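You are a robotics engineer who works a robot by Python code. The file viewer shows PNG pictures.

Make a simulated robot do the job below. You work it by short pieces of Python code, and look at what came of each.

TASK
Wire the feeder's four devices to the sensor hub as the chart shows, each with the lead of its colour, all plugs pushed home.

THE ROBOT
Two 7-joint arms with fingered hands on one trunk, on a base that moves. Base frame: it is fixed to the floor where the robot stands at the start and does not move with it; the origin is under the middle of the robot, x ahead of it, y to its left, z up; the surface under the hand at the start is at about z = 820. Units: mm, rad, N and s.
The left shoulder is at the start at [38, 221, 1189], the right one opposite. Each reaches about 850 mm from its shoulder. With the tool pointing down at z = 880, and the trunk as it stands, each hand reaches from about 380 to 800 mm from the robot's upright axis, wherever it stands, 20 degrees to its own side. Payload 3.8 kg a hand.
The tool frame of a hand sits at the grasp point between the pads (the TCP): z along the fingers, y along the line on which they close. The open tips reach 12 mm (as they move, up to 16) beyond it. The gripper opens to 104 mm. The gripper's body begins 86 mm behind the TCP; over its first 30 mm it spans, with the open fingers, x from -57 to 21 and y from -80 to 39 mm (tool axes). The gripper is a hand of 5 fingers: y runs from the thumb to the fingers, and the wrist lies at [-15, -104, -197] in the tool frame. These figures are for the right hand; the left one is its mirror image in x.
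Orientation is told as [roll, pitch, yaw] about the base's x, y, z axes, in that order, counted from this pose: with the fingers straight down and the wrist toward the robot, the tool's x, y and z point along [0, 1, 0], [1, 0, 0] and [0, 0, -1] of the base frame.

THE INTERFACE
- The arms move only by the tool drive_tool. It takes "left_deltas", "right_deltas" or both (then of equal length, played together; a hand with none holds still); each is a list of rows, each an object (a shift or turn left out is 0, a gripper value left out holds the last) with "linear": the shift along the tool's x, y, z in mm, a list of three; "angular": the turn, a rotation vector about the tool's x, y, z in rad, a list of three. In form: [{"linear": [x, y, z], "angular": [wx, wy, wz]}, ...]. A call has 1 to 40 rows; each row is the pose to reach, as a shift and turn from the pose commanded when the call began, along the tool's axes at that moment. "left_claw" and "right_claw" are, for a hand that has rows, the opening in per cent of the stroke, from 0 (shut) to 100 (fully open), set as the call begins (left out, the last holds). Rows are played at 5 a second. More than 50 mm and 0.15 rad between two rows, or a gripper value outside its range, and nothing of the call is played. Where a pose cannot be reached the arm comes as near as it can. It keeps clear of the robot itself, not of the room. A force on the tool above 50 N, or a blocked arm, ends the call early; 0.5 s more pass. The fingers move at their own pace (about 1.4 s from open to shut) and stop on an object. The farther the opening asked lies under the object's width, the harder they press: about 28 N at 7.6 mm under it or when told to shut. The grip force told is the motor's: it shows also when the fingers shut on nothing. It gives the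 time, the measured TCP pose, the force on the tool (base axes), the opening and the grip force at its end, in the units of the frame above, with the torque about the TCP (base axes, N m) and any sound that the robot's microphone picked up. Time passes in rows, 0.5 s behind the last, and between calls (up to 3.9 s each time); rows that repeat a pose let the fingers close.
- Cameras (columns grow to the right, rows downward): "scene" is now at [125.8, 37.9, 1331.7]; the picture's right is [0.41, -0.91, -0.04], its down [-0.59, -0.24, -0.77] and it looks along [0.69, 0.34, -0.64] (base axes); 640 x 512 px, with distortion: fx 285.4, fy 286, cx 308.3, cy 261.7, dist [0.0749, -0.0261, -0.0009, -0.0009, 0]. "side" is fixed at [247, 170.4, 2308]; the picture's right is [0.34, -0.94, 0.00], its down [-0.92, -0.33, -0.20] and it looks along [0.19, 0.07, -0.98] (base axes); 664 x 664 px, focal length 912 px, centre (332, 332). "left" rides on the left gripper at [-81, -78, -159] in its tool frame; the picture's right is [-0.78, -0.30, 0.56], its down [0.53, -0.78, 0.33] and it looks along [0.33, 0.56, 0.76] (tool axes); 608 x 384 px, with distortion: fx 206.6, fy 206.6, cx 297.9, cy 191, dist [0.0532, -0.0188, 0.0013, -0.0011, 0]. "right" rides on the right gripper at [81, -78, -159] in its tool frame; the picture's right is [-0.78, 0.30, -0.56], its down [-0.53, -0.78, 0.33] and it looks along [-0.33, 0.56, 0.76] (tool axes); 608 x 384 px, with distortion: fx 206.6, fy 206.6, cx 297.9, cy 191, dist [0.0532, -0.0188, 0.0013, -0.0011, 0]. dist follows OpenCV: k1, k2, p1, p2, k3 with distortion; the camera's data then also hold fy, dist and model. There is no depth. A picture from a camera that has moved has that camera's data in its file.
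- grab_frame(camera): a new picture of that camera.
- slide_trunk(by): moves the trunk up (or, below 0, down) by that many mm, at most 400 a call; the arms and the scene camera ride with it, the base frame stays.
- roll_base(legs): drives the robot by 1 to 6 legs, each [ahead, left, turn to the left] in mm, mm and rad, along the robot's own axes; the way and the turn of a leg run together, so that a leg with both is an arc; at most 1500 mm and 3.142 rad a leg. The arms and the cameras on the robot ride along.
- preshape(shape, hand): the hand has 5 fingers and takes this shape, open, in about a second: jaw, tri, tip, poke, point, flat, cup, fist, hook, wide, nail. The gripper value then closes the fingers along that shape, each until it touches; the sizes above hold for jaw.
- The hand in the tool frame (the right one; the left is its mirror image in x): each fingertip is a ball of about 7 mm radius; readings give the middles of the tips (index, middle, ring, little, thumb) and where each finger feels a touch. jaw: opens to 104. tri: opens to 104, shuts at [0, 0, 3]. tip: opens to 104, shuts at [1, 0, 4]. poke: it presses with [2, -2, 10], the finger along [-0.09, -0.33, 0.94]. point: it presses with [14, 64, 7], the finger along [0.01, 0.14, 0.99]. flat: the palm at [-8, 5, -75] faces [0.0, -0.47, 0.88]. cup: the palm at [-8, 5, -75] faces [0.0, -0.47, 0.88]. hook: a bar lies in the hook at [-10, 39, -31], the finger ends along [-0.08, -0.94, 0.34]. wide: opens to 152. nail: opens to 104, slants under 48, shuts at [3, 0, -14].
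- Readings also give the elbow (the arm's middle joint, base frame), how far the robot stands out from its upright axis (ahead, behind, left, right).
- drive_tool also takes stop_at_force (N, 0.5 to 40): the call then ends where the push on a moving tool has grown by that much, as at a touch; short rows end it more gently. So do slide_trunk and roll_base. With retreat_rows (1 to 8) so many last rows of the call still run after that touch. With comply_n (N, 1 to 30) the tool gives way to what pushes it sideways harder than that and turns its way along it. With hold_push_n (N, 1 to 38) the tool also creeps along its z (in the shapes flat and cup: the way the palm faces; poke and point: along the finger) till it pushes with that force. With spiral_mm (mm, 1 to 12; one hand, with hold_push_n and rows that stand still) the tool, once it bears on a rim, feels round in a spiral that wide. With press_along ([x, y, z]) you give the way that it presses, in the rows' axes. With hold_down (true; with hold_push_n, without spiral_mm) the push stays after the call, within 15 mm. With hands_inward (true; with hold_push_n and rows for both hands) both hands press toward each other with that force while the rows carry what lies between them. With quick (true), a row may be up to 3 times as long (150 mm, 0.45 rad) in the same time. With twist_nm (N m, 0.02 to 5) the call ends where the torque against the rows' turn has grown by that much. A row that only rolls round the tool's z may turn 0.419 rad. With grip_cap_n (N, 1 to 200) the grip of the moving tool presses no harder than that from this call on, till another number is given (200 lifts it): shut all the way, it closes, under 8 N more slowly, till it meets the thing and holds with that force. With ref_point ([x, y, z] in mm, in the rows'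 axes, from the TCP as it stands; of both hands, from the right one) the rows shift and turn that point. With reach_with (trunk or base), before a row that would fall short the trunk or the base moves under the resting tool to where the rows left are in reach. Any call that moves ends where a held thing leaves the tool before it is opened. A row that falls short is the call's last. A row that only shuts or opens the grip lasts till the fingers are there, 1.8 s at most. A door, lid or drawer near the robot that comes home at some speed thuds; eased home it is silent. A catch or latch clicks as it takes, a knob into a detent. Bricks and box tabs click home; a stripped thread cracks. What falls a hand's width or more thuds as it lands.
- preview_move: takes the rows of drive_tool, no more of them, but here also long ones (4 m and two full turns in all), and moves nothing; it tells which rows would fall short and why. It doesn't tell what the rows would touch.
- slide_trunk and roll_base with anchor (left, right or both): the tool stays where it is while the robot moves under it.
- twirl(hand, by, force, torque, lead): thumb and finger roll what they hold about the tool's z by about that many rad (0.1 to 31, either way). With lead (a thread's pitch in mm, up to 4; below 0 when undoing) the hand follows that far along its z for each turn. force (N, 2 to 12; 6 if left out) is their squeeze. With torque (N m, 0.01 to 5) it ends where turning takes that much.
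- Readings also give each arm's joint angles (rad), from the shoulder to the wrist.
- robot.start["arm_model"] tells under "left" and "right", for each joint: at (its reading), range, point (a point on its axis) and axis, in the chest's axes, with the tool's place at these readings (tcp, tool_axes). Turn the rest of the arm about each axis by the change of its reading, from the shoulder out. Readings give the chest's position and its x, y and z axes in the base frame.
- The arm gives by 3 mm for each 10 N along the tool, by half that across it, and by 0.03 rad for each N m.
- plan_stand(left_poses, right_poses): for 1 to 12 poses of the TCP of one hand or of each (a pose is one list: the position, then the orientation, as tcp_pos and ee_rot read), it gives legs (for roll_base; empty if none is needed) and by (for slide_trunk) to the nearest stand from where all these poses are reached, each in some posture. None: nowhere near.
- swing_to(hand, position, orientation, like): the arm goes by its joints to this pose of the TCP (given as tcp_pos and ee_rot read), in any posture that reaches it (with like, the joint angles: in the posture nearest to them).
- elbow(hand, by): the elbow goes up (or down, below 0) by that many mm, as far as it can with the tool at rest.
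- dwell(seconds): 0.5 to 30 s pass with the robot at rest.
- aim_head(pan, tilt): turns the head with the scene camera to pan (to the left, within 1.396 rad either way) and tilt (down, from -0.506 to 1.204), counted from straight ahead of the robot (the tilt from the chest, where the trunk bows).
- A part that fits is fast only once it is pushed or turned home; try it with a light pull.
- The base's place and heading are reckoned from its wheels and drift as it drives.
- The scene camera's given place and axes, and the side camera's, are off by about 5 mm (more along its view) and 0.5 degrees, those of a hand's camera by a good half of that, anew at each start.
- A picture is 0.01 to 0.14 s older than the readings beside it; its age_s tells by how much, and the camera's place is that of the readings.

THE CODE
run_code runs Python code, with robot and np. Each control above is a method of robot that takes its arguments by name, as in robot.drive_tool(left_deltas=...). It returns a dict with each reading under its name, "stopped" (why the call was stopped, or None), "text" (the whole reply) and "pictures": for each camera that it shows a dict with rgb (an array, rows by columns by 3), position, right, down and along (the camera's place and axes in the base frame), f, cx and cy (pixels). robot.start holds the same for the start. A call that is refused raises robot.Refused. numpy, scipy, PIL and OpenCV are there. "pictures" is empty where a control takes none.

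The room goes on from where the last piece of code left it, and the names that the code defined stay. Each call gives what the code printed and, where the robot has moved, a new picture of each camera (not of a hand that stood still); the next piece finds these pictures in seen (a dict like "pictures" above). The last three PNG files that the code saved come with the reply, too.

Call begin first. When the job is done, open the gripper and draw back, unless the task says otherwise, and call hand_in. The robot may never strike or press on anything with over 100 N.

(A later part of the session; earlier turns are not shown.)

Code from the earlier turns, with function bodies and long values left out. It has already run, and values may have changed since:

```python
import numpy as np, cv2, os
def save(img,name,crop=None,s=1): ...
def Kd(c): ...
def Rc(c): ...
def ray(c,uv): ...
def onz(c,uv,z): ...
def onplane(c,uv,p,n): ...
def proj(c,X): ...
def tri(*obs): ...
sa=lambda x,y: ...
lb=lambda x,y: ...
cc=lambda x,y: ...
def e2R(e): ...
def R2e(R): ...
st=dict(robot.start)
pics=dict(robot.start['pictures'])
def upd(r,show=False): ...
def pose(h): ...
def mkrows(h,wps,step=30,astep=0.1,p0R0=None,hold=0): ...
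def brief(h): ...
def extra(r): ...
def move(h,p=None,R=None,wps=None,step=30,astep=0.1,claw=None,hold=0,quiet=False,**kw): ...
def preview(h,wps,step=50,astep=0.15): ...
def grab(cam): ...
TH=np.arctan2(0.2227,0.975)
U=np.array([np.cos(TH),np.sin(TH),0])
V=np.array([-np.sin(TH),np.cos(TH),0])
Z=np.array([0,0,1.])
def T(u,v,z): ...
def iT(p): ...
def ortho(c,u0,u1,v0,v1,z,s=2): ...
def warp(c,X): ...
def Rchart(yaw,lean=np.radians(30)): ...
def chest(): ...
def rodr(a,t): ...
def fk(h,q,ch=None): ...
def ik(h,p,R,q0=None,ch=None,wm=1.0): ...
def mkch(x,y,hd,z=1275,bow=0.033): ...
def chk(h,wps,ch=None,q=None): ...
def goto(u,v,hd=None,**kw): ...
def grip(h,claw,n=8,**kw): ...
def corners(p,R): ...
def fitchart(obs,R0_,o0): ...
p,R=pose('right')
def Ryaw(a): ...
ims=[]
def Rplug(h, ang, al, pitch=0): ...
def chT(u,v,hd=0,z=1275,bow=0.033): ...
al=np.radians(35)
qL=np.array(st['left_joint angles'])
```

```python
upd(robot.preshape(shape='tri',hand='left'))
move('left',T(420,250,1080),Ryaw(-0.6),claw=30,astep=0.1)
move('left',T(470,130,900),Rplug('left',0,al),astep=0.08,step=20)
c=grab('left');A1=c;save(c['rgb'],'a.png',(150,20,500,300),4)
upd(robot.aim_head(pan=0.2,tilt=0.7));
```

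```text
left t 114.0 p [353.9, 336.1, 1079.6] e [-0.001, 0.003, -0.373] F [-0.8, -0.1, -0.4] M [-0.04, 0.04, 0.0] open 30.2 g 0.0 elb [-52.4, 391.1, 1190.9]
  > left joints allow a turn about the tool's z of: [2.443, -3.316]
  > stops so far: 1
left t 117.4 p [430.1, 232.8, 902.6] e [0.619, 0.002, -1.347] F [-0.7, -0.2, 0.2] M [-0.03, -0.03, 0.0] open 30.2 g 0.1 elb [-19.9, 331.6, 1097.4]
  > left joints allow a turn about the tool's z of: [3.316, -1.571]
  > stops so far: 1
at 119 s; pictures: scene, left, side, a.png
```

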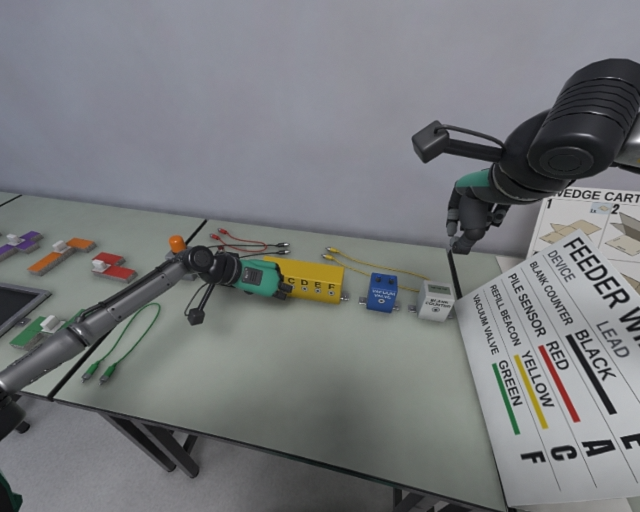

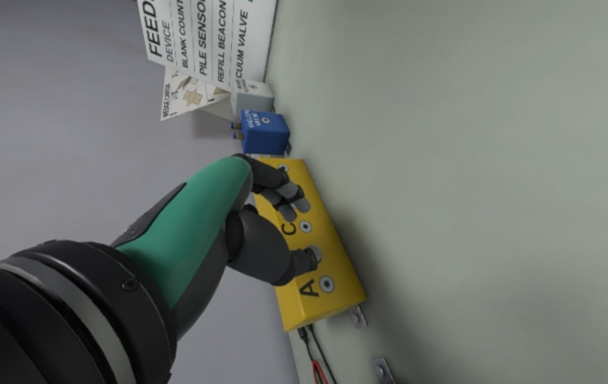

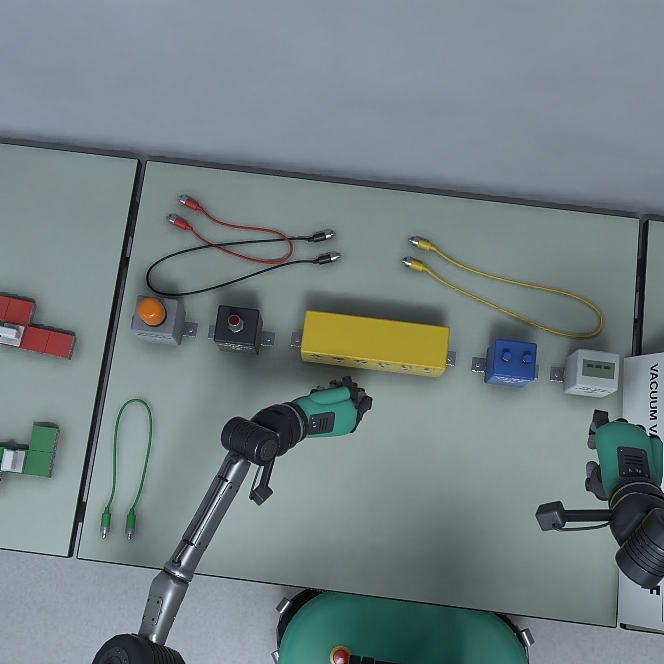

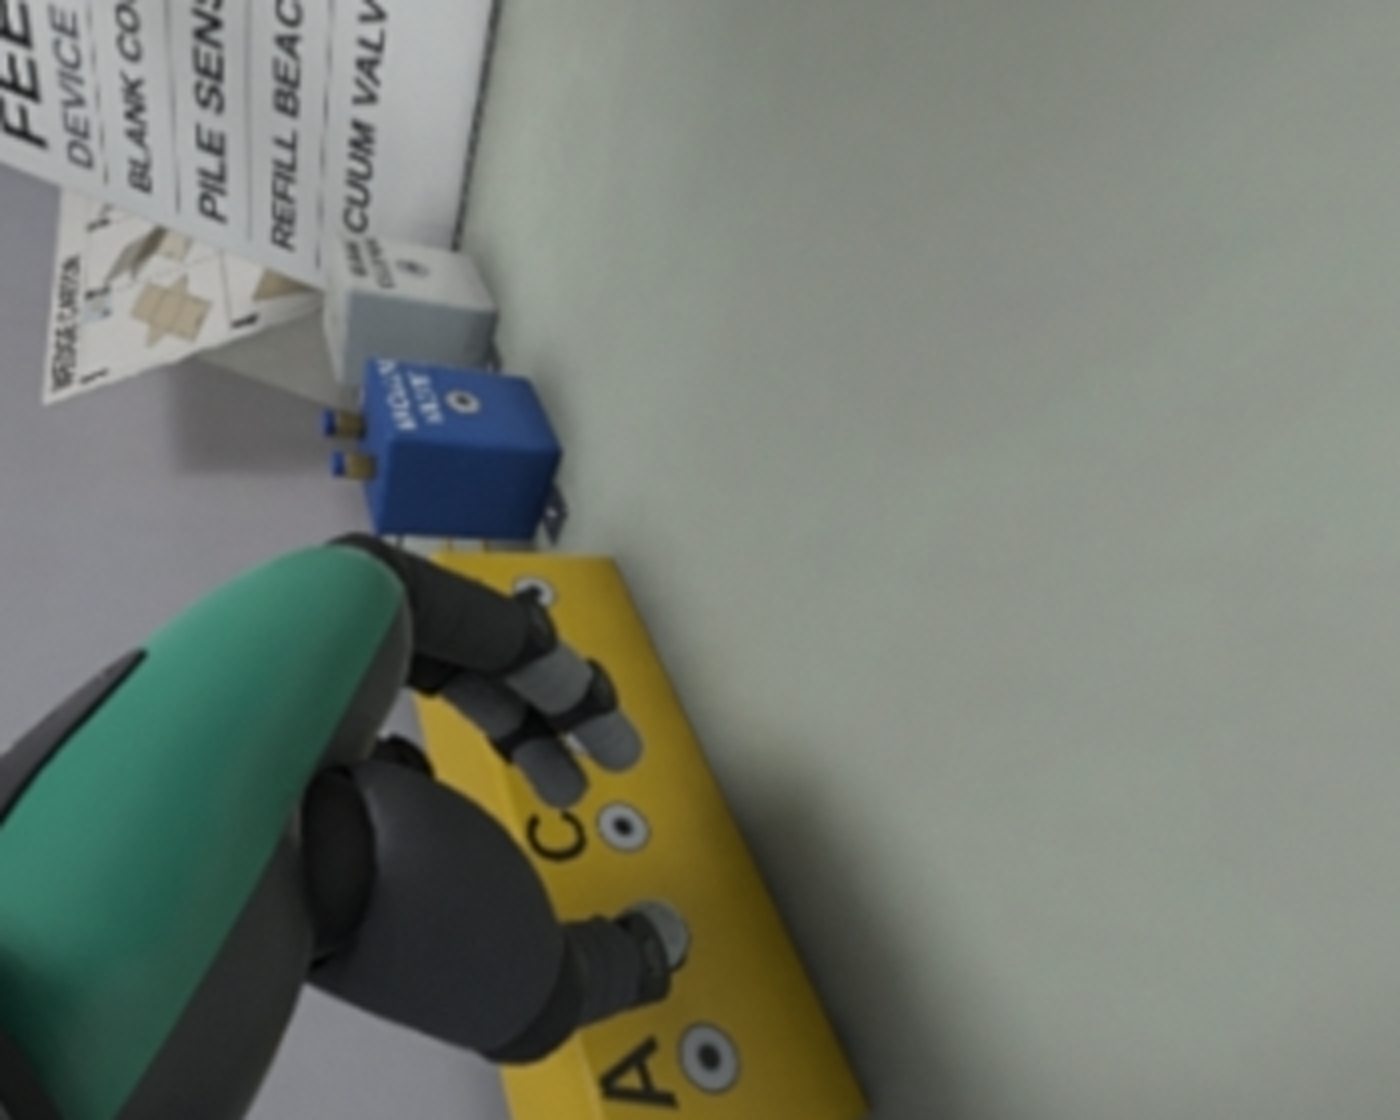

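```python
move('left',T(470,40,890),Rplug('left',0,al),step=20,quiet=True);A2=grab('left')
move('left',T(470,220,890),Rplug('left',0,np.radians(45)),step=20,quiet=True);A3=grab('left')
move('left',T(470,360,890),Rplug('left',0,np.radians(45)),step=20,quiet=True);A4=grab('left')
move('left',wps=[(T(295,402,900),Rplug('left',0,np.radians(20))),(T(295,402,855),None)],step=20)
A5=grab('left');save(A5['rgb'],'a.png',(280,100,500,300),6)
save(np.hstack([a['rgb'][60:384,180:450] for a in (A2,A3,A4)]),'b.png',None,2)
```

```text
left t 127.4 p [199.0, 455.4, 856.2] e [0.348, -0.002, -1.337] F [-0.2, -0.1, 0.5] M [-0.04, 0.01, 0.02] open 30.2 g 0.0 elb [-138.2, 385.8, 1174.5]
  > left joints allow a turn about the tool's z of: [1.571, -2.094]
  > stops so far: 1
at 127 s; pictures: scene, left, side, a.png, b.png
```

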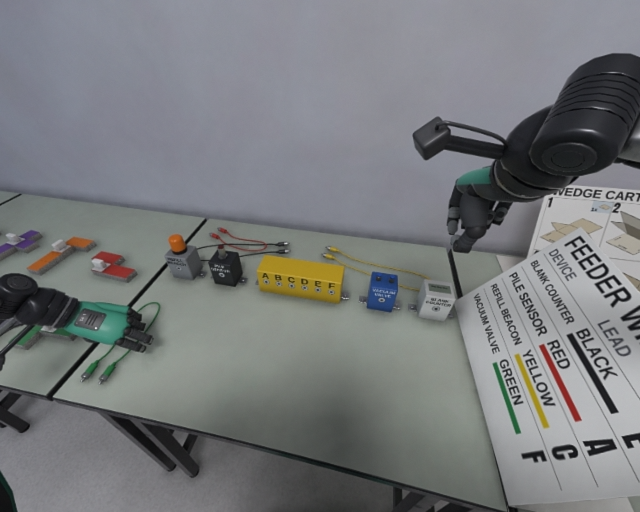

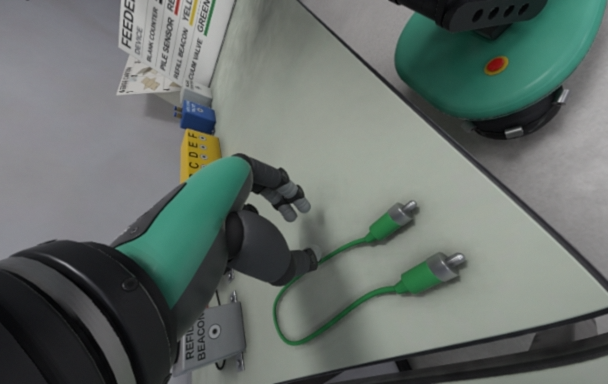

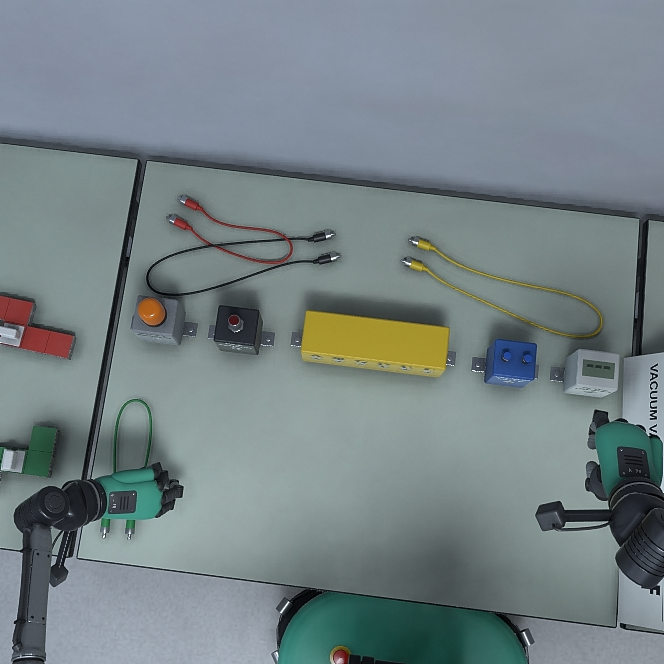

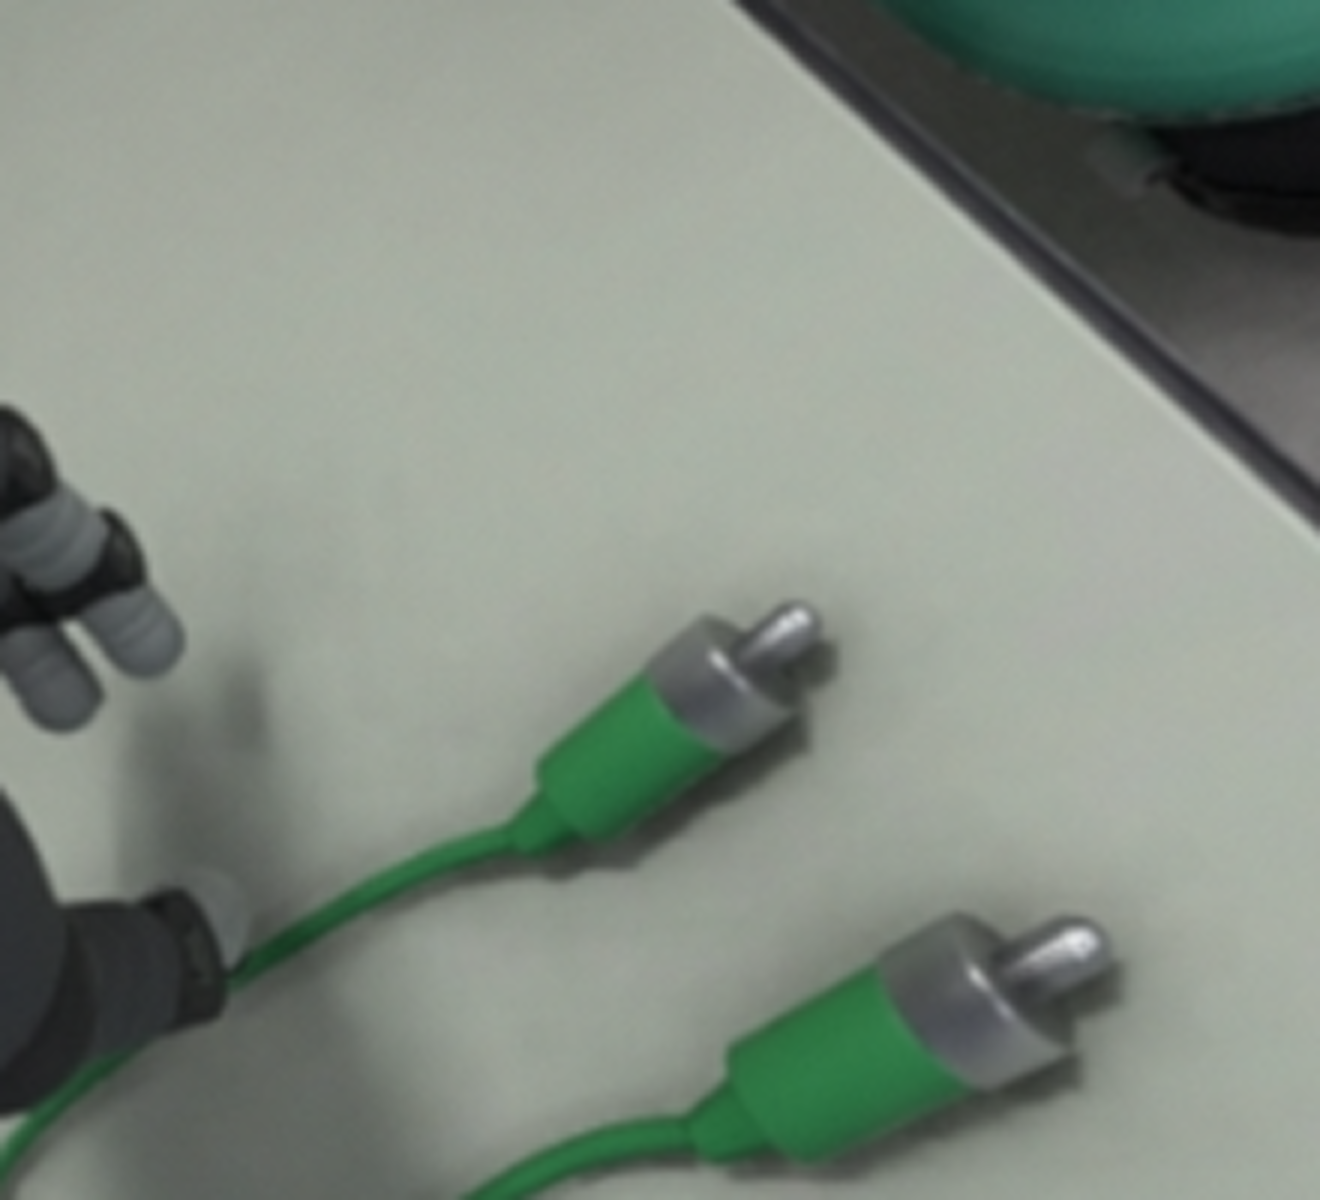

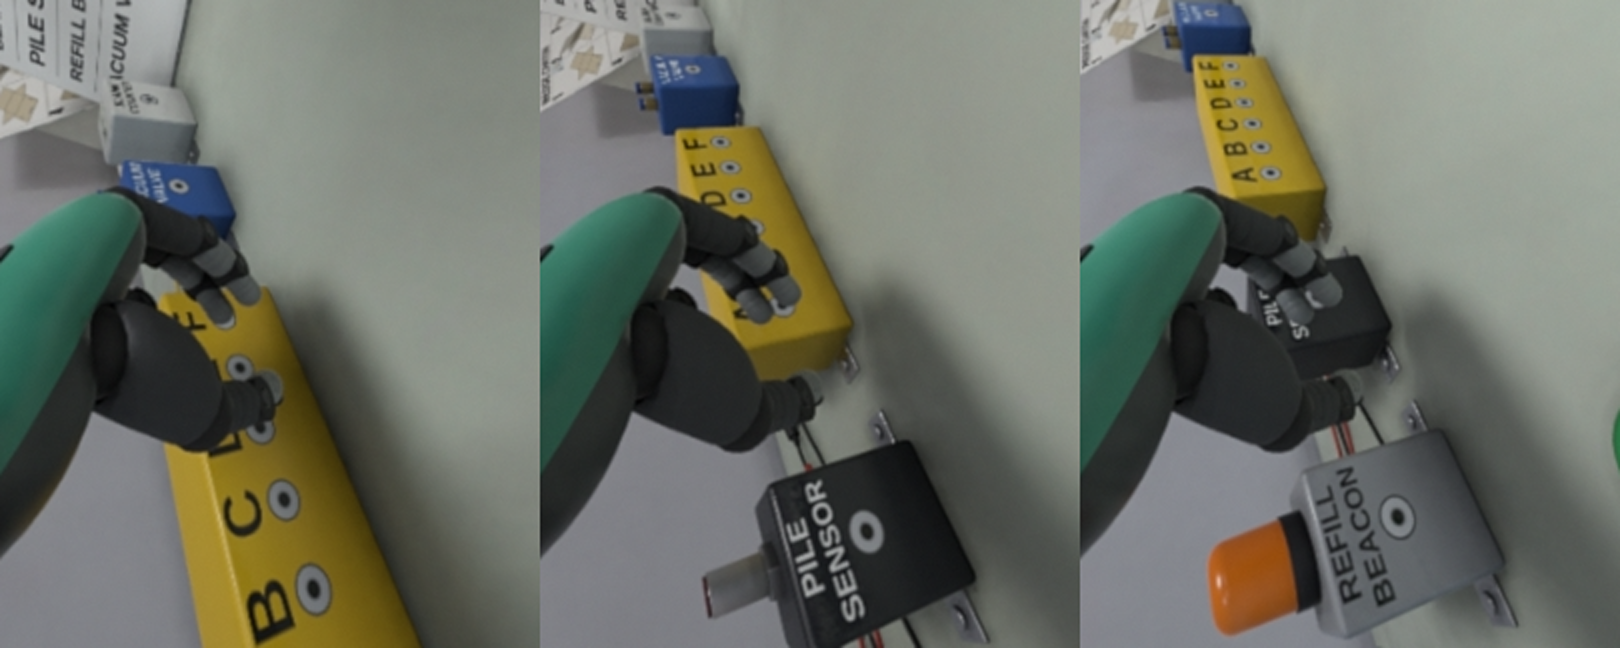

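```python
def grid(img,u1,v1,s,stepmm=10):
    img=img.copy();H,W=img.shape[:2]
    for u in np.arange(np.floor(u1/stepmm)*stepmm,u1-H/s,-stepmm):
        y=int((u1-u)*s);cv2.line(img,(0,y),(12,y),(255,0,0),1);cv2.putText(img,'%d'%u,(14,y+4),0,0.4,(255,0,0),1)
        for v in np.arange(np.floor(v1/stepmm)*stepmm,v1-W/s,-stepmm): cv2.circle(img,(int((v1-v)*s),y),1,(255,0,0),-1)
    for v in np.arange(np.floor(v1/stepmm)*stepmm,v1-W/s,-stepmm):
        x=int((v1-v)*s);cv2.line(img,(x,0),(x,12),(255,0,0),1);cv2.putText(img,'%d'%v,(x-12,24),0,0.4,(255,0,0),1)
    return img
def og(c,u0,u1,v0,v1,z,s,stepmm=10): return grid(ortho(c,u0,u1,v0,v1,z,s),u1,v1,s,stepmm)
pics.update(seen)
save(np.hstack([og(A5,190,290,400,490,827,8),og(pics['side'],190,290,400,490,827,8)]),'a.png')
def face(c,u,v0,v1,z0,z1,s):
    zs=np.arange(z1,z0,-1/s);vs=np.arange(v1,v0,-1/s)
    zz,vv=np.meshgrid(zs,vs,indexing='ij')
    return warp(c,u*U+vv[...,None]*V+zz[...,None]*Z)
def holecenter(c,q,r=5):
    # dark spot centroid near q
    g=c['rgb'].astype(float).mean(2);s=8
    q=np.array(q,float)
    for it in range(3):
        M=np.array([[1/s,0,q[0]-r],[0,1/s,q[1]-r]])
        P_=cv2.warpAffine(g,M,(2*r*s+1,2*r*s+1),flags=cv2.INTER_CUBIC|cv2.WARP_INVERSE_MAP)
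        cc_=r*s;sub=P_[cc_-2*s:cc_+2*s,cc_-2*s:cc_+2*s];iy,ix=np.unravel_index(sub.argmin(),sub.shape);iy+=cc_-2*s;ix+=cc_-2*s
        lo=P_[iy,ix];hi=np.percentile(P_,90);th=lo+0.55*(hi-lo)
        n_,lab=cv2.connectedComponents((P_<th).astype(np.uint8));m=(lab==lab[iy,ix])*(th-P_)
        yy,xx=np.indices(m.shape);q=q+(np.array([(m*xx).sum(),(m*yy).sum()])/m.sum()-cc_)/s
    return q
hb=lambda k,x,y:(180+(x-540*k)/2,60+y/2)
obsP={'A':[(A1,(150+709/4,20+1058/4)),(A4,hb(2,1271,174))],'C':[(A1,(150+623/4,20+827/4)),(A2,hb(0,284,499)),(A4,hb(2,1253,124))],
'B':[(A2,hb(0,314,589)),(A4,hb(2,1261,147))],'E':[(A2,hb(0,240,368)),(A3,hb(1,730,167)),(A4,hb(2,1237,83))],'F':[(A3,hb(1,721,142)),(A4,hb(2,1231,65)),(A1,(150+535/4,20+594/4))],
'valve':[(A1,(150+462/4,20+402/4)),(A2,hb(0,179,185)),(A3,hb(1,693,69))],'beacon':[(A4,hb(2,1398,517)),(A5,(215,331))]}
for k,o in obsP.items():
    X,e=tri(*[(c,holecenter(c,q,4)) for c,q in o]);print(k,iT(X),e)
```

```text
A [530.1  169.94 863.81] [0.3, 0.3]
C [531.17  97.33 863.73] [0.1, 0.5, 0.5]
B [530.64 133.48 863.62] [0.5, 0.5]
E [531.87  25.1  864.35] [0.6, 0.7, 0.7]
F [529.97  -4.89 867.33] [2.6, 1.7, 3.8]
valve [ 532.15 -139.86  865.8 ] [0.6, 0.5, 0.4]
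beacon [529.35 430.41 861.62] [0.9, 0.9]
at 127 s; pictures: a.png
```

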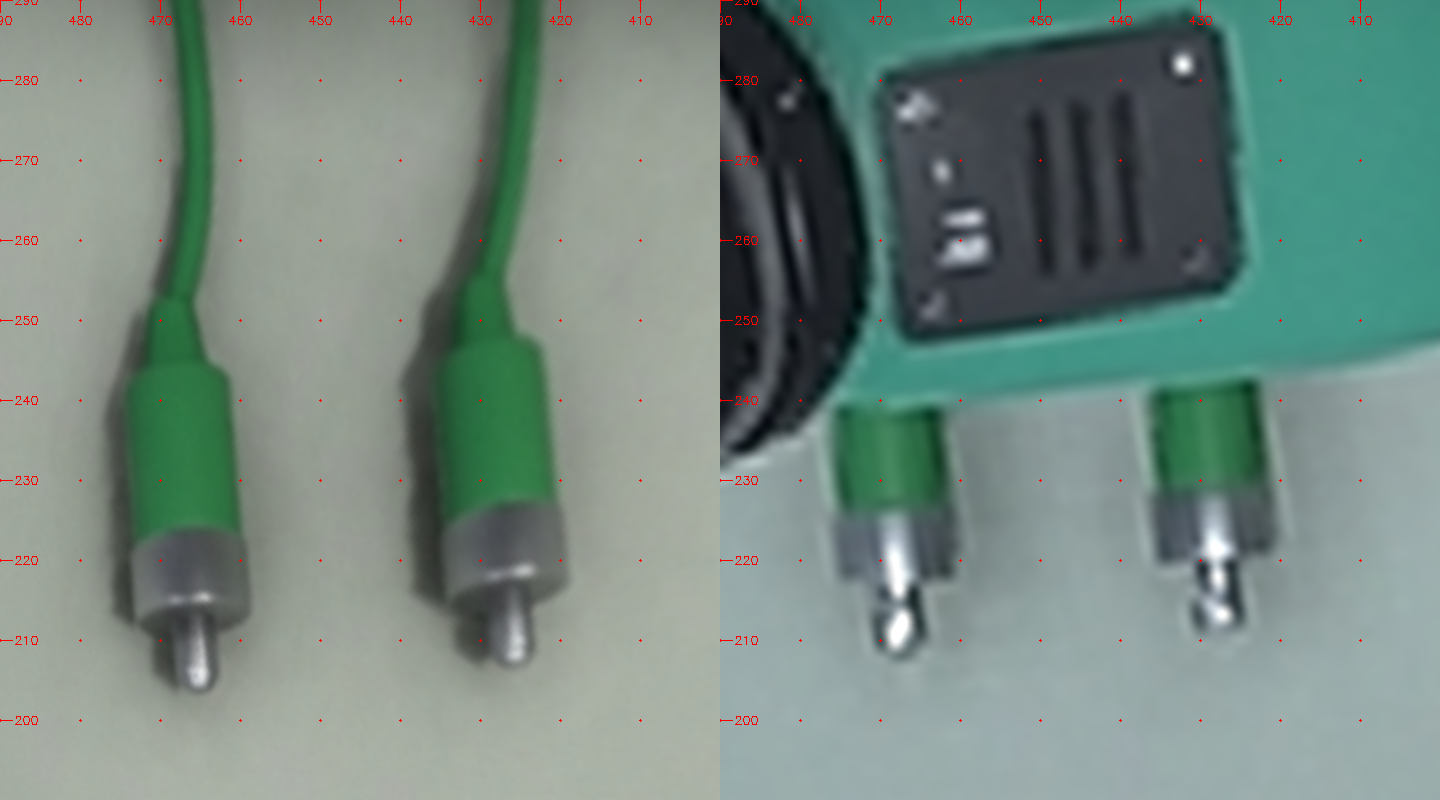

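```python
CAMP={'right':np.array([81,-78,-159.]),'left':np.array([-81,-78,-159.])}
CAMR={}
for h in ('left','right'):
    c=robot.start['pictures'][h];Rt=e2R(robot.start[h+'_ee_rot'])
    CAMR[h]=Rt.T@Rc(c);print(h,Rt.T@(c['position']-np.array(robot.start[h+'_tcp_pos'])))
move('left',T(295,402,1000),None,quiet=True)
move('left',T(330,330,1050),Rplug('left',0,np.radians(-25)));B1=grab('left')
move('left',T(400,300,1150),Rplug('left',0,np.radians(-25)));B2=grab('left')
save(np.vstack([B1['rgb'],B2['rgb']]),'a.png',None,2)
print(st['chest position'],st['chest axes'],st['robot x, y, heading'],st['trunk travel left (down, up)'])
```

```text
left [ -81.96  -78.46 -159.74]
right [  82.02  -79.1  -158.24]
left t 130.8 p [248.5, 394.5, 1049.2] e [-0.441, -0.003, -1.35] F [0.9, -0.1, -0.5] M [-0.04, 0.01, 0.02] open 30.2 g 0.0 elb [53.4, 367.7, 1339.7]
  > left joints allow a turn about the tool's z of: [0.0, -3.84]
  > stops so far: 1
left t 131.9 p [287.1, 386.4, 1103.2] e [-0.432, 0.006, -1.349] F [-0.3, 0.3, 0.1] M [-0.02, 0.0, -0.03] open 30.2 g 0.0 elb [75.2, 351.2, 1343.9]
  > left hand out of reach, approached as far as the arm can: row 3 (row 3: joint 1, 5 at its end (1 is at the shoulder); short by 9.0 mm and 0.0 rad)
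  > left joints allow a turn about the tool's z of: [0.0, -3.491]
  > stops so far: 1
[-79.2, -106.1, 1282.7] [[0.9724, 0.2314, -0.0297], [-0.2315, 0.9728, -0.0002], [0.0289, 0.0071, 0.9996]] [-57.5, -101.9, 0.233] [-356.0, 101.0]
at 132 s; pictures: scene, left, side, a.png
```

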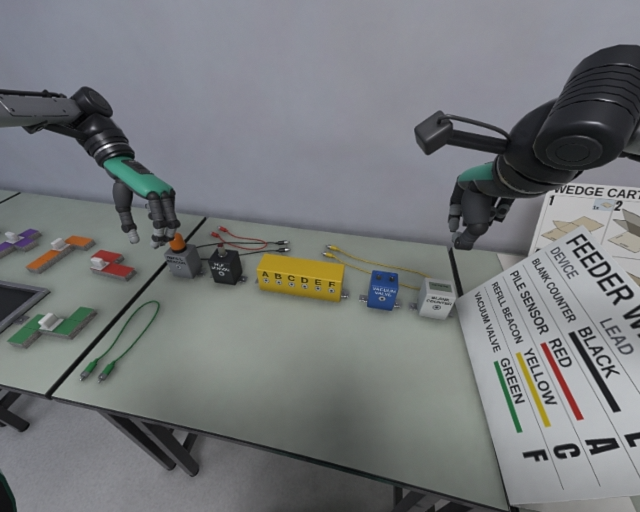

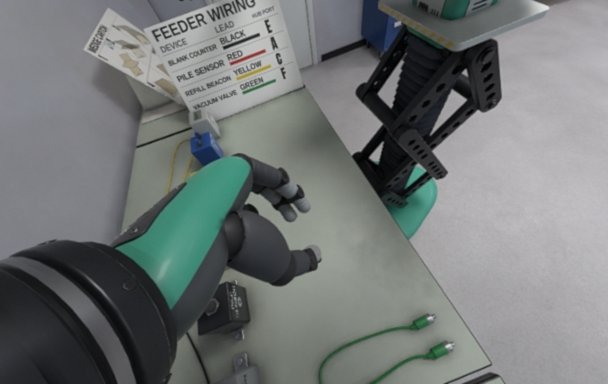

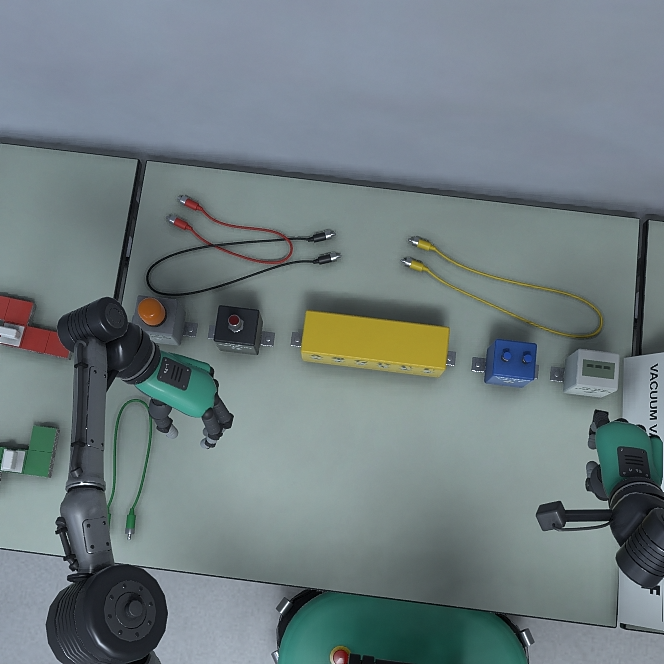

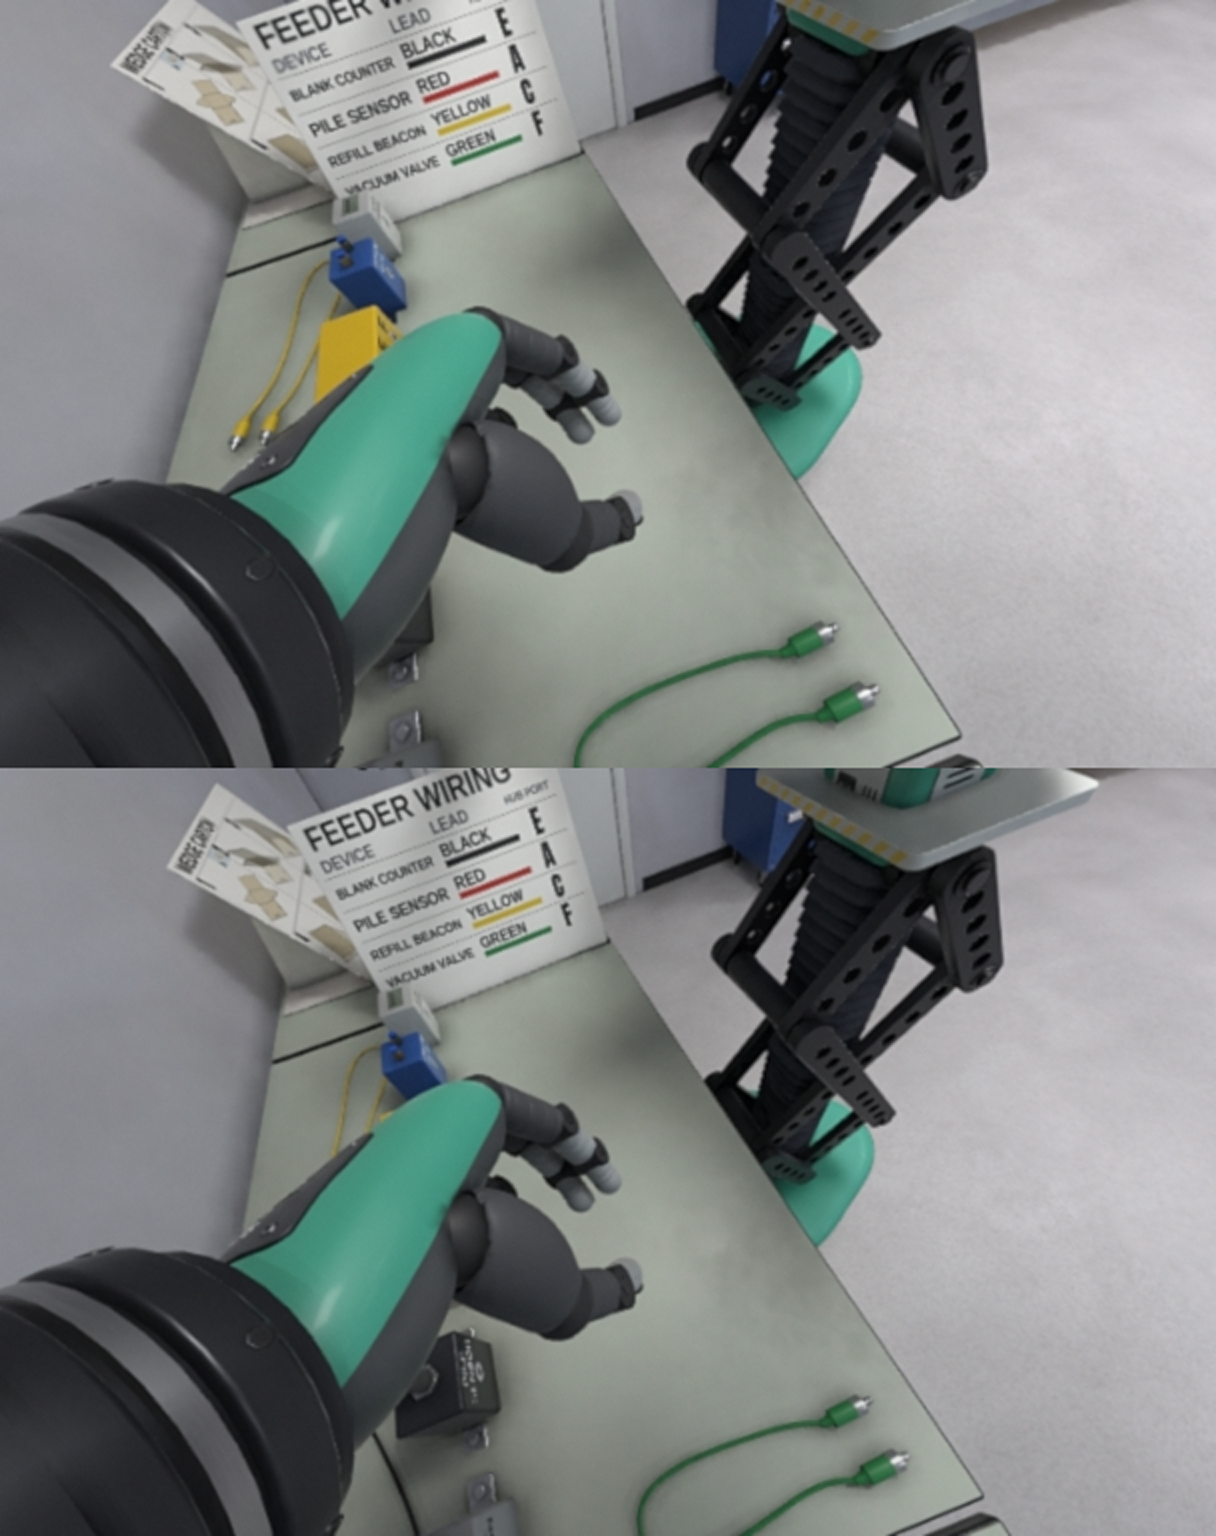

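```python
for nme,a,b in [('knee near',(790,250),(820,1043)),('knee far',(703,163),(727,950)),('plate',(875,50),(920,866))]:
    X,e=tri((B1,(a[0]/2,a[1]/2)),(B2,(b[0]/2,(b[1]-768)/2)));print(nme,iT(X)-[-79,-87,0],e)
hub_v=85
print(iT(onplane(B2,(820/2,(1043-768)/2),T(0,-87+85,0),V))-[-79,-87,0])
qL=np.array(robot.start['left_joint angles'])
for zc,bow in [(1193,0.098),(1100,0.17)]:
  for b,tg in [((0,250),(786,437)),((0,250),(750,452)),((0,-150),(757,36)),((0,-150),(720,45))]:
    print(zc,b,tg)
    for a in (20,35): chk('left',[(T(tg[0],tg[1]-22,830),Rplug('left',np.radians(78),np.radians(a)))],chT(*b,0,zc,bow),qL)
```

```text
knee near [124.38 170.28 867.62] [2.2, 2.2]
knee far [  80.23 -147.89  797.86] [1.7, 1.7]
plate [  95.55  171.45 1055.15] [5.6, 5.6]
[ 34.28  85.   753.04]
1193 (0, 250) (786, 437)
  q [ 1.31 -0.08 -0.54  0.19  0.09 -0.68  0.06] err 31.0 0.05 margin 0.16 elb [ 319.  434. 1111.] wr [ 633.  392. 1023.]
  q [ 1.29 -0.13 -0.72  0.19 -0.14 -0.72  0.25] err 33.6 0.06 margin 0.16 elb [ 313.  415. 1103.] wr [ 622.  352. 1006.]
1193 (0, 250) (750, 452)
  q [ 1.31 -0.06 -0.6   0.19  0.17 -0.72  0.04] err 2.3 0.00 margin 0.16 elb [ 319.  438. 1109.] wr [ 634.  400. 1021.]
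  q [ 1.32 -0.09 -1.22  0.19  0.32 -0.76  0.31] err 5.0 0.01 margin 0.16 elb [ 313.  417. 1101.] wr [ 621.  355. 1001.]
1193 (0, -150) (757, 36)
  q [ 1.31 -0.08 -0.6   0.19  0.14 -0.72  0.08] err 9.1 0.02 margin 0.16 elb [ 318.   31. 1110.] wr [ 632.  -14. 1021.]
  q [ 1.33 -0.11 -1.26  0.19  0.34 -0.76  0.34] err 12.5 0.02 margin 0.16 elb [ 312.   11. 1101.] wr [ 618.  -57. 1002.]
1193 (0, -150) (720, 45)
  q [ 1.16  0.21 -1.    0.76  0.4  -0.95  0.29] err 0.0 0.00 margin 0.61 elb [ 301.  107. 1063.] wr [ 607.   -7. 1020.]
  q [ 1.22  0.14 -1.23  0.7   0.25 -1.01  0.43] err 0.0 0.00 margin 0.54 elb [ 306.   85. 1071.] wr [ 597.  -54. 1000.]
1100 (0, 250) (786, 437)
  q [ 1.54 -0.07 -0.71  0.2   0.33 -0.88  0.01] err 1.0 0.00 margin 0.16 elb [ 347.  431. 1058.] wr [ 671.  385. 1020.]
  q [ 1.55 -0.12 -1.25  0.2   0.48 -0.89  0.19] err 1.9 0.00 margin 0.16 elb [ 342.  410. 1049.] wr [ 660.  339. 1000.]
1100 (0, 250) (750, 452)
  q [ 1.39  0.29 -1.06  0.88  0.56 -1.11  0.25] err 0.0 0.00 margin 0.69 elb [ 334.  529. 1009.] wr [ 637.  400. 1020.]
  q [ 1.43  0.23 -1.25  0.87  0.4  -1.16  0.34] err 0.0 0.00 margin 0.64 elb [ 339.  512. 1015.] wr [ 627.  353. 1000.]
1100 (0, -150) (757, 36)
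  q [ 1.4   0.21 -1.02  0.78  0.52 -1.1   0.23] err 0.0 0.00 margin 0.61 elb [ 338.  107. 1012.] wr [ 644.  -16. 1020.]
  q [ 1.46  0.16 -1.27  0.76  0.41 -1.13  0.34] err 0.0 0.00 margin 0.56 elb [ 343.   89. 1021.] wr [ 634.  -63. 1000.]
1100 (0, -150) (720, 45)
  q [ 1.32  0.38 -1.04  1.11  0.52 -1.21  0.33] err 0.0 0.00 margin 0.78 elb [321. 155. 992.] wr [ 607.   -7. 1020.]
  q [ 1.37  0.32 -1.21  1.1   0.35 -1.28  0.39] err 0.0 0.00 margin 0.72 elb [329. 137. 999.] wr [ 597.  -54. 1000.]
at 132 s; pictures: none, as the robot has not moved
```

```python
move('left',T(420,300,1150),Rplug('left',0,np.radians(-5)))
move('right',T(400,-200,1220),None)
goto(-80,250)
r=upd(robot.slide_trunk(by=-170));extra(r);brief('left');brief('right')
print(st['chest position'],st['chest axes'],st['robot x, y, heading'],st['trunk travel left (down, up)'],st['stands out'])
```

```text
left t 133.2 p [342.8, 385.5, 1149.8] e [-0.085, -0.002, -1.35] F [-0.4, -0.9, 0.4] M [0.0, 0.01, -0.01] open 30.2 g 0.0 elb [49.0, 364.0, 1365.3]
  > left joints allow a turn about the tool's z of: [0.349, -3.84]
  > stops so far: 1
right t 134.2 p [437.0, -104.4, 1220.0] e [0.005, 0.0, 0.225] F [0.1, 0.4, 0.5] M [0.01, 0.02, -0.02] open 13.8 g 0.0 elb [258.8, -455.9, 1343.7]
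  > right joints allow a turn about the tool's z of: [2.269, -0.698]
  > stops so far: 1
  > stops so far: 1
base [-83.76 248.08   0.  ] 0.244
  > stops so far: 1
left t 140.0 p [261.1, 713.2, 982.4] e [-0.085, 0.001, -1.343] F [0.6, 0.1, 1.0] M [0.0, -0.02, -0.01] open 30.2 g 0.1 elb [-46.1, 729.7, 1177.7]
right t 140.0 p [357.7, 223.1, 1050.1] e [0.003, 0.0, 0.23] F [0.2, 0.2, 0.3] M [0.01, -0.01, 0.01] open 13.8 g 0.1 elb [234.3, -119.7, 1127.3]
[-111.0, 229.9, 1110.4] [[0.9534, 0.2333, -0.1912], [-0.2377, 0.9713, 0.0], [0.1857, 0.0455, 0.9816]] [-136.8, 223.0, 0.244] [-187.0, 270.0] [575.0, 374.0, 538.0, 493.0]
at 140 s; pictures: scene, right, left, side
```

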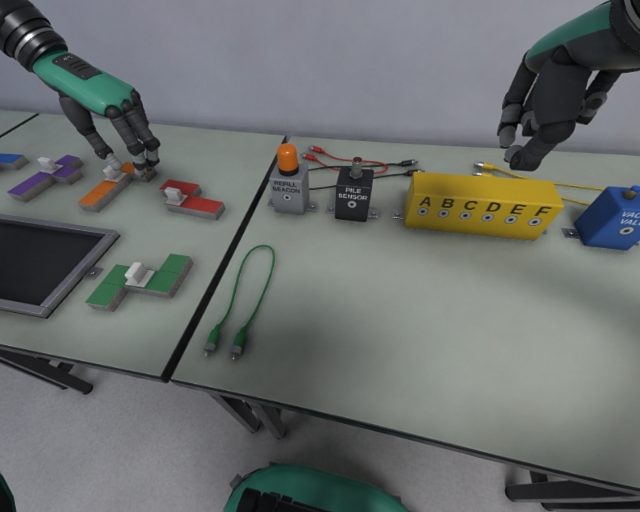

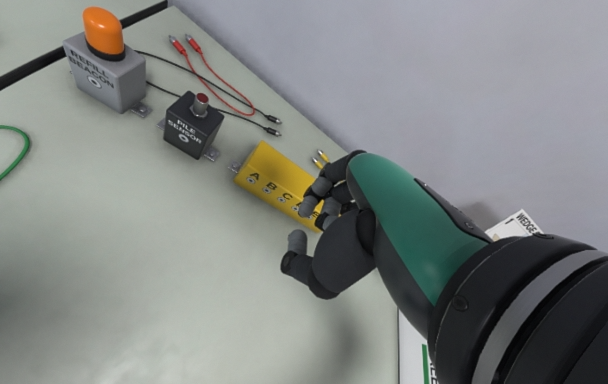

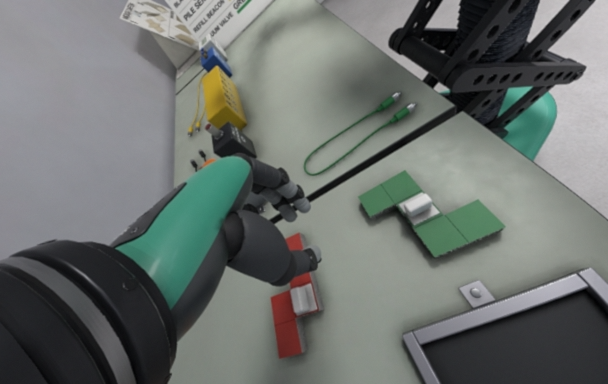

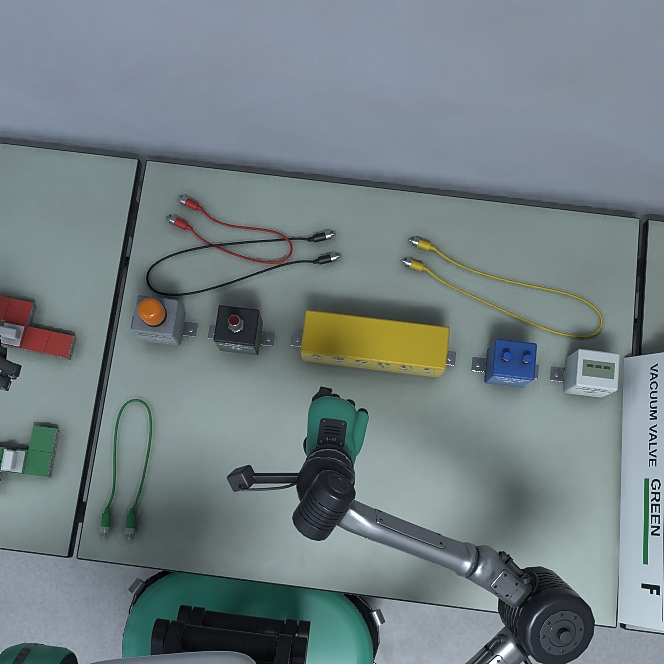

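```python
pics.update(seen);Ln=pics['left'];Sn=pics['side']
save(np.hstack([cv2.resize(Ln['rgb'][0:170,370:608],None,fx=3,fy=3,interpolation=cv2.INTER_CUBIC),cv2.resize(Sn['rgb'][494:664,120:390],None,fx=3,fy=3,interpolation=cv2.INTER_CUBIC)]),'a.png')
for q in [(152,634),(152,615),(308,650),(305,625)]:
    print(q,tri((Ln,(455,76)),(Sn,q)) if q[0]<200 else tri((Ln,(402,42)),(Sn,q)))
for w_ in (120,140,160):
    print(w_,iT(onplane(Ln,(455,76),T(0,248+w_,0),V)),iT(onplane(Ln,(402,42),T(0,248-w_,0),V)))
```

```text
(152, 634) (array([-18.71, 385.88, 729.52]), [7.6, 7.6])
(152, 615) (array([ -0.  , 398.49, 744.01]), [4.1, 4.1])
(308, 650) (array([ 24.82, 136.82, 682.36]), [7.0, 7.0])
(305, 625) (array([ 46.97, 158.7 , 698.84]), [23.3, 23.3])
120 [ 67.12 368.   716.96] [ 46.92 128.   681.29]
140 [ 83.26 388.   741.79] [ 36.7  108.   665.41]
160 [ 99.39 408.   766.62] [ 26.48  88.   649.53]
at 140 s; pictures: a.png
```

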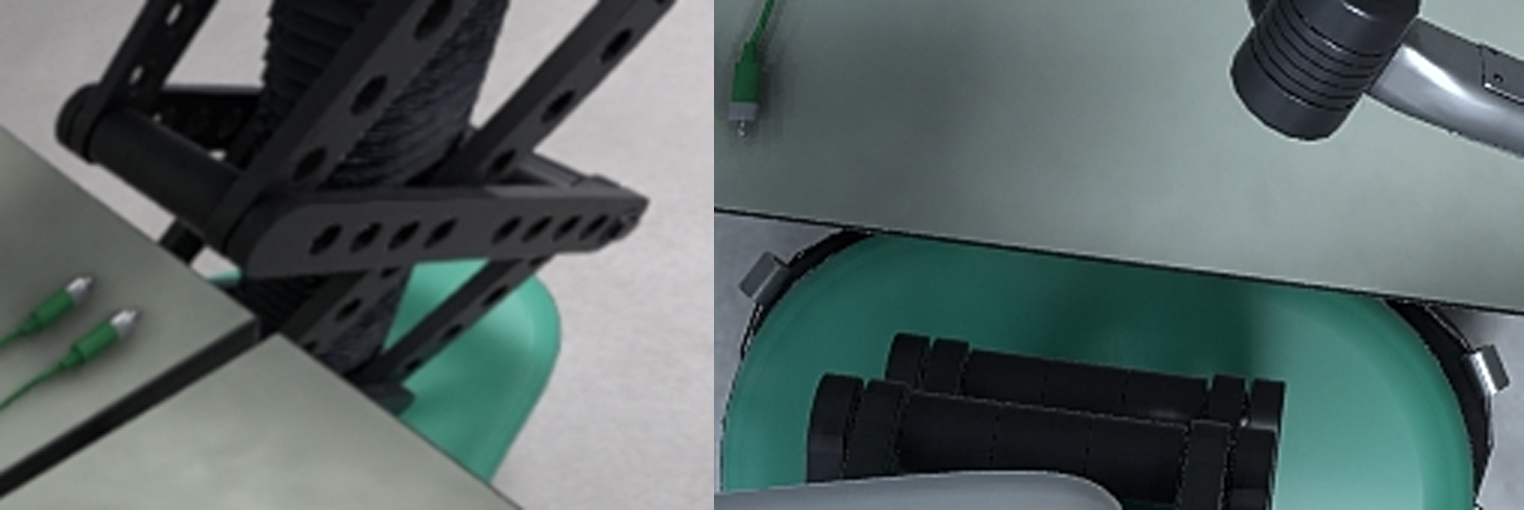

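```python
Cn=pics['scene']
for q in [(250,440),(278,436),(512,500),(90,392)]: print(q,iT(onz(Cn,q,0)))
for q in [(200,572),(130,590),(380,615),(330,592),(140,582)]: print('base',q,iT(onz(Sn,q,250))-[-84,248,0])
save(Cn['rgb'],'a.png',(0,330,640,512),2.3)
qL=np.array(robot.start['left_joint angles'])
for b,tg in [((0,150),(786,437)),((20,150),(786,437)),((20,180),(786,437)),((20,180),(750,452))]:
    for a in (20,35): chk('left',[(T(tg[0],tg[1]-22,830),Rplug('left',np.radians(78),np.radians(a)))],chT(*b,0,1110,0.19),qL)
```

```text
(250, 440) [195.16 557.32   0.  ]
(278, 436) [226.96 460.46   0.  ]
(512, 500) [ 221.38 -311.62    0.  ]
(90, 392) [ 230.1  1248.69    0.  ]
base (200, 572) [219.4  135.98 250.  ]
base (130, 590) [163.17 281.41 250.  ]
base (380, 615) [ 178.15 -264.44  250.  ]
base (330, 592) [ 212.49 -151.1   250.  ]
base (140, 582) [182.45 262.59 250.  ]
  q [ 1.47  0.26 -0.99  0.53  0.67 -0.92 -0.02] err 0.0 0.00 margin 0.50 elb [ 346.  422. 1037.] wr [ 673.  385. 1020.]
  q [ 1.45  0.25 -1.13  0.63  0.41 -0.96  0.14] err 0.0 0.00 margin 0.60 elb [ 344.  417. 1026.] wr [ 663.  338. 1000.]
  q [ 1.4   0.39 -1.    0.8   0.64 -1.01  0.08] err 0.0 0.00 margin 0.77 elb [ 352.  458. 1018.] wr [ 673.  385. 1020.]
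  q [ 1.4   0.36 -1.15  0.86  0.4  -1.06  0.21] err 0.0 0.00 margin 0.76 elb [ 353.  450. 1015.] wr [ 663.  338. 1000.]
  q [ 1.41  0.34 -1.04  0.8   0.62 -1.02  0.14] err 0.0 0.00 margin 0.74 elb [ 356.  475. 1020.] wr [ 673.  385. 1020.]
  q [ 1.41  0.3  -1.16  0.84  0.38 -1.08  0.25] err 0.0 0.00 margin 0.70 elb [ 358.  462. 1016.] wr [ 663.  338. 1000.]
  q [ 1.31  0.51 -1.    1.11  0.59 -1.12  0.22] err 0.0 0.00 margin 0.88 elb [ 332.  522. 1000.] wr [ 637.  400. 1020.]
  q [ 1.32  0.47 -1.12  1.14  0.36 -1.19  0.29] err 0.0 0.00 margin 0.82 elb [337. 509. 999.] wr [ 627.  353. 1000.]
at 140 s; pictures: a.png
```

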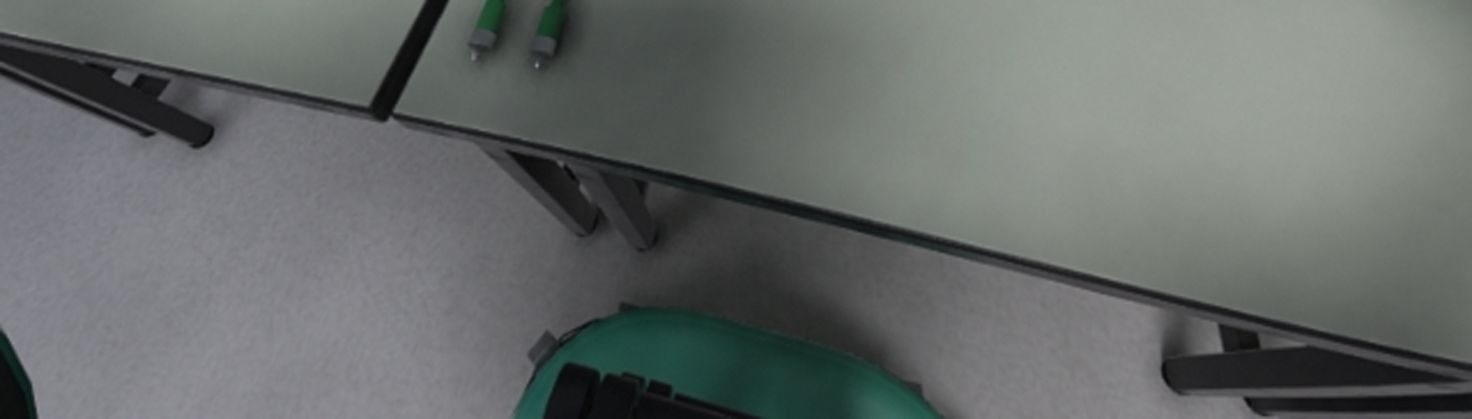

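```python
move('left',T(400,560,1060),Ryaw(-0.3))
move('right',T(330,60,1080),None)
goto(-84,125)
r=upd(robot.roll_base(legs=[[0,0,TH-st['robot x, y, heading'][2]]]));print(st['robot x, y, heading'])
goto(5,125)
upd(robot.preshape(shape='tip',hand='left'))
move('left',T(735,400,960),Rplug('left',np.radians(80),np.radians(10)),claw=28,step=20)
```

```text
left t 143.0 p [265.4, 636.0, 1059.3] e [0.0, 0.003, -0.076] F [-0.2, -0.5, -0.5] M [0.01, -0.02, -0.01] open 30.2 g 0.1 elb [-143.8, 739.9, 1166.2]
  > left joints allow a turn about the tool's z of: [2.269, -2.443]
  > stops so far: 1
right t 144.4 p [309.9, 132.6, 1079.1] e [0.003, -0.001, 0.232] F [-1.0, 0.0, 0.9] M [-0.01, 0.01, -0.01] open 13.8 g 0.0 elb [168.6, -199.1, 1125.1]
  > right joints allow a turn about the tool's z of: [4.363, -0.698]
  > stops so far: 1
  > stops so far: 1
base [-82.99 127.07   0.  ] 0.241
[-110.5, 103.0, 0.224]
  > stops so far: 1
base [  7.31 130.35   0.  ] 0.226
left t 153.0 p [626.2, 553.5, 958.9] e [0.177, 0.003, 0.047] F [-0.8, 0.0, -0.4] M [-0.01, 0.01, -0.01] open 27.1 g 0.1 elb [195.0, 544.6, 1192.0]
  > left joints allow a turn about the tool's z of: [0.349, -0.524]
  > stops so far: 1
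at 153 s; pictures: scene, right, left, side
```

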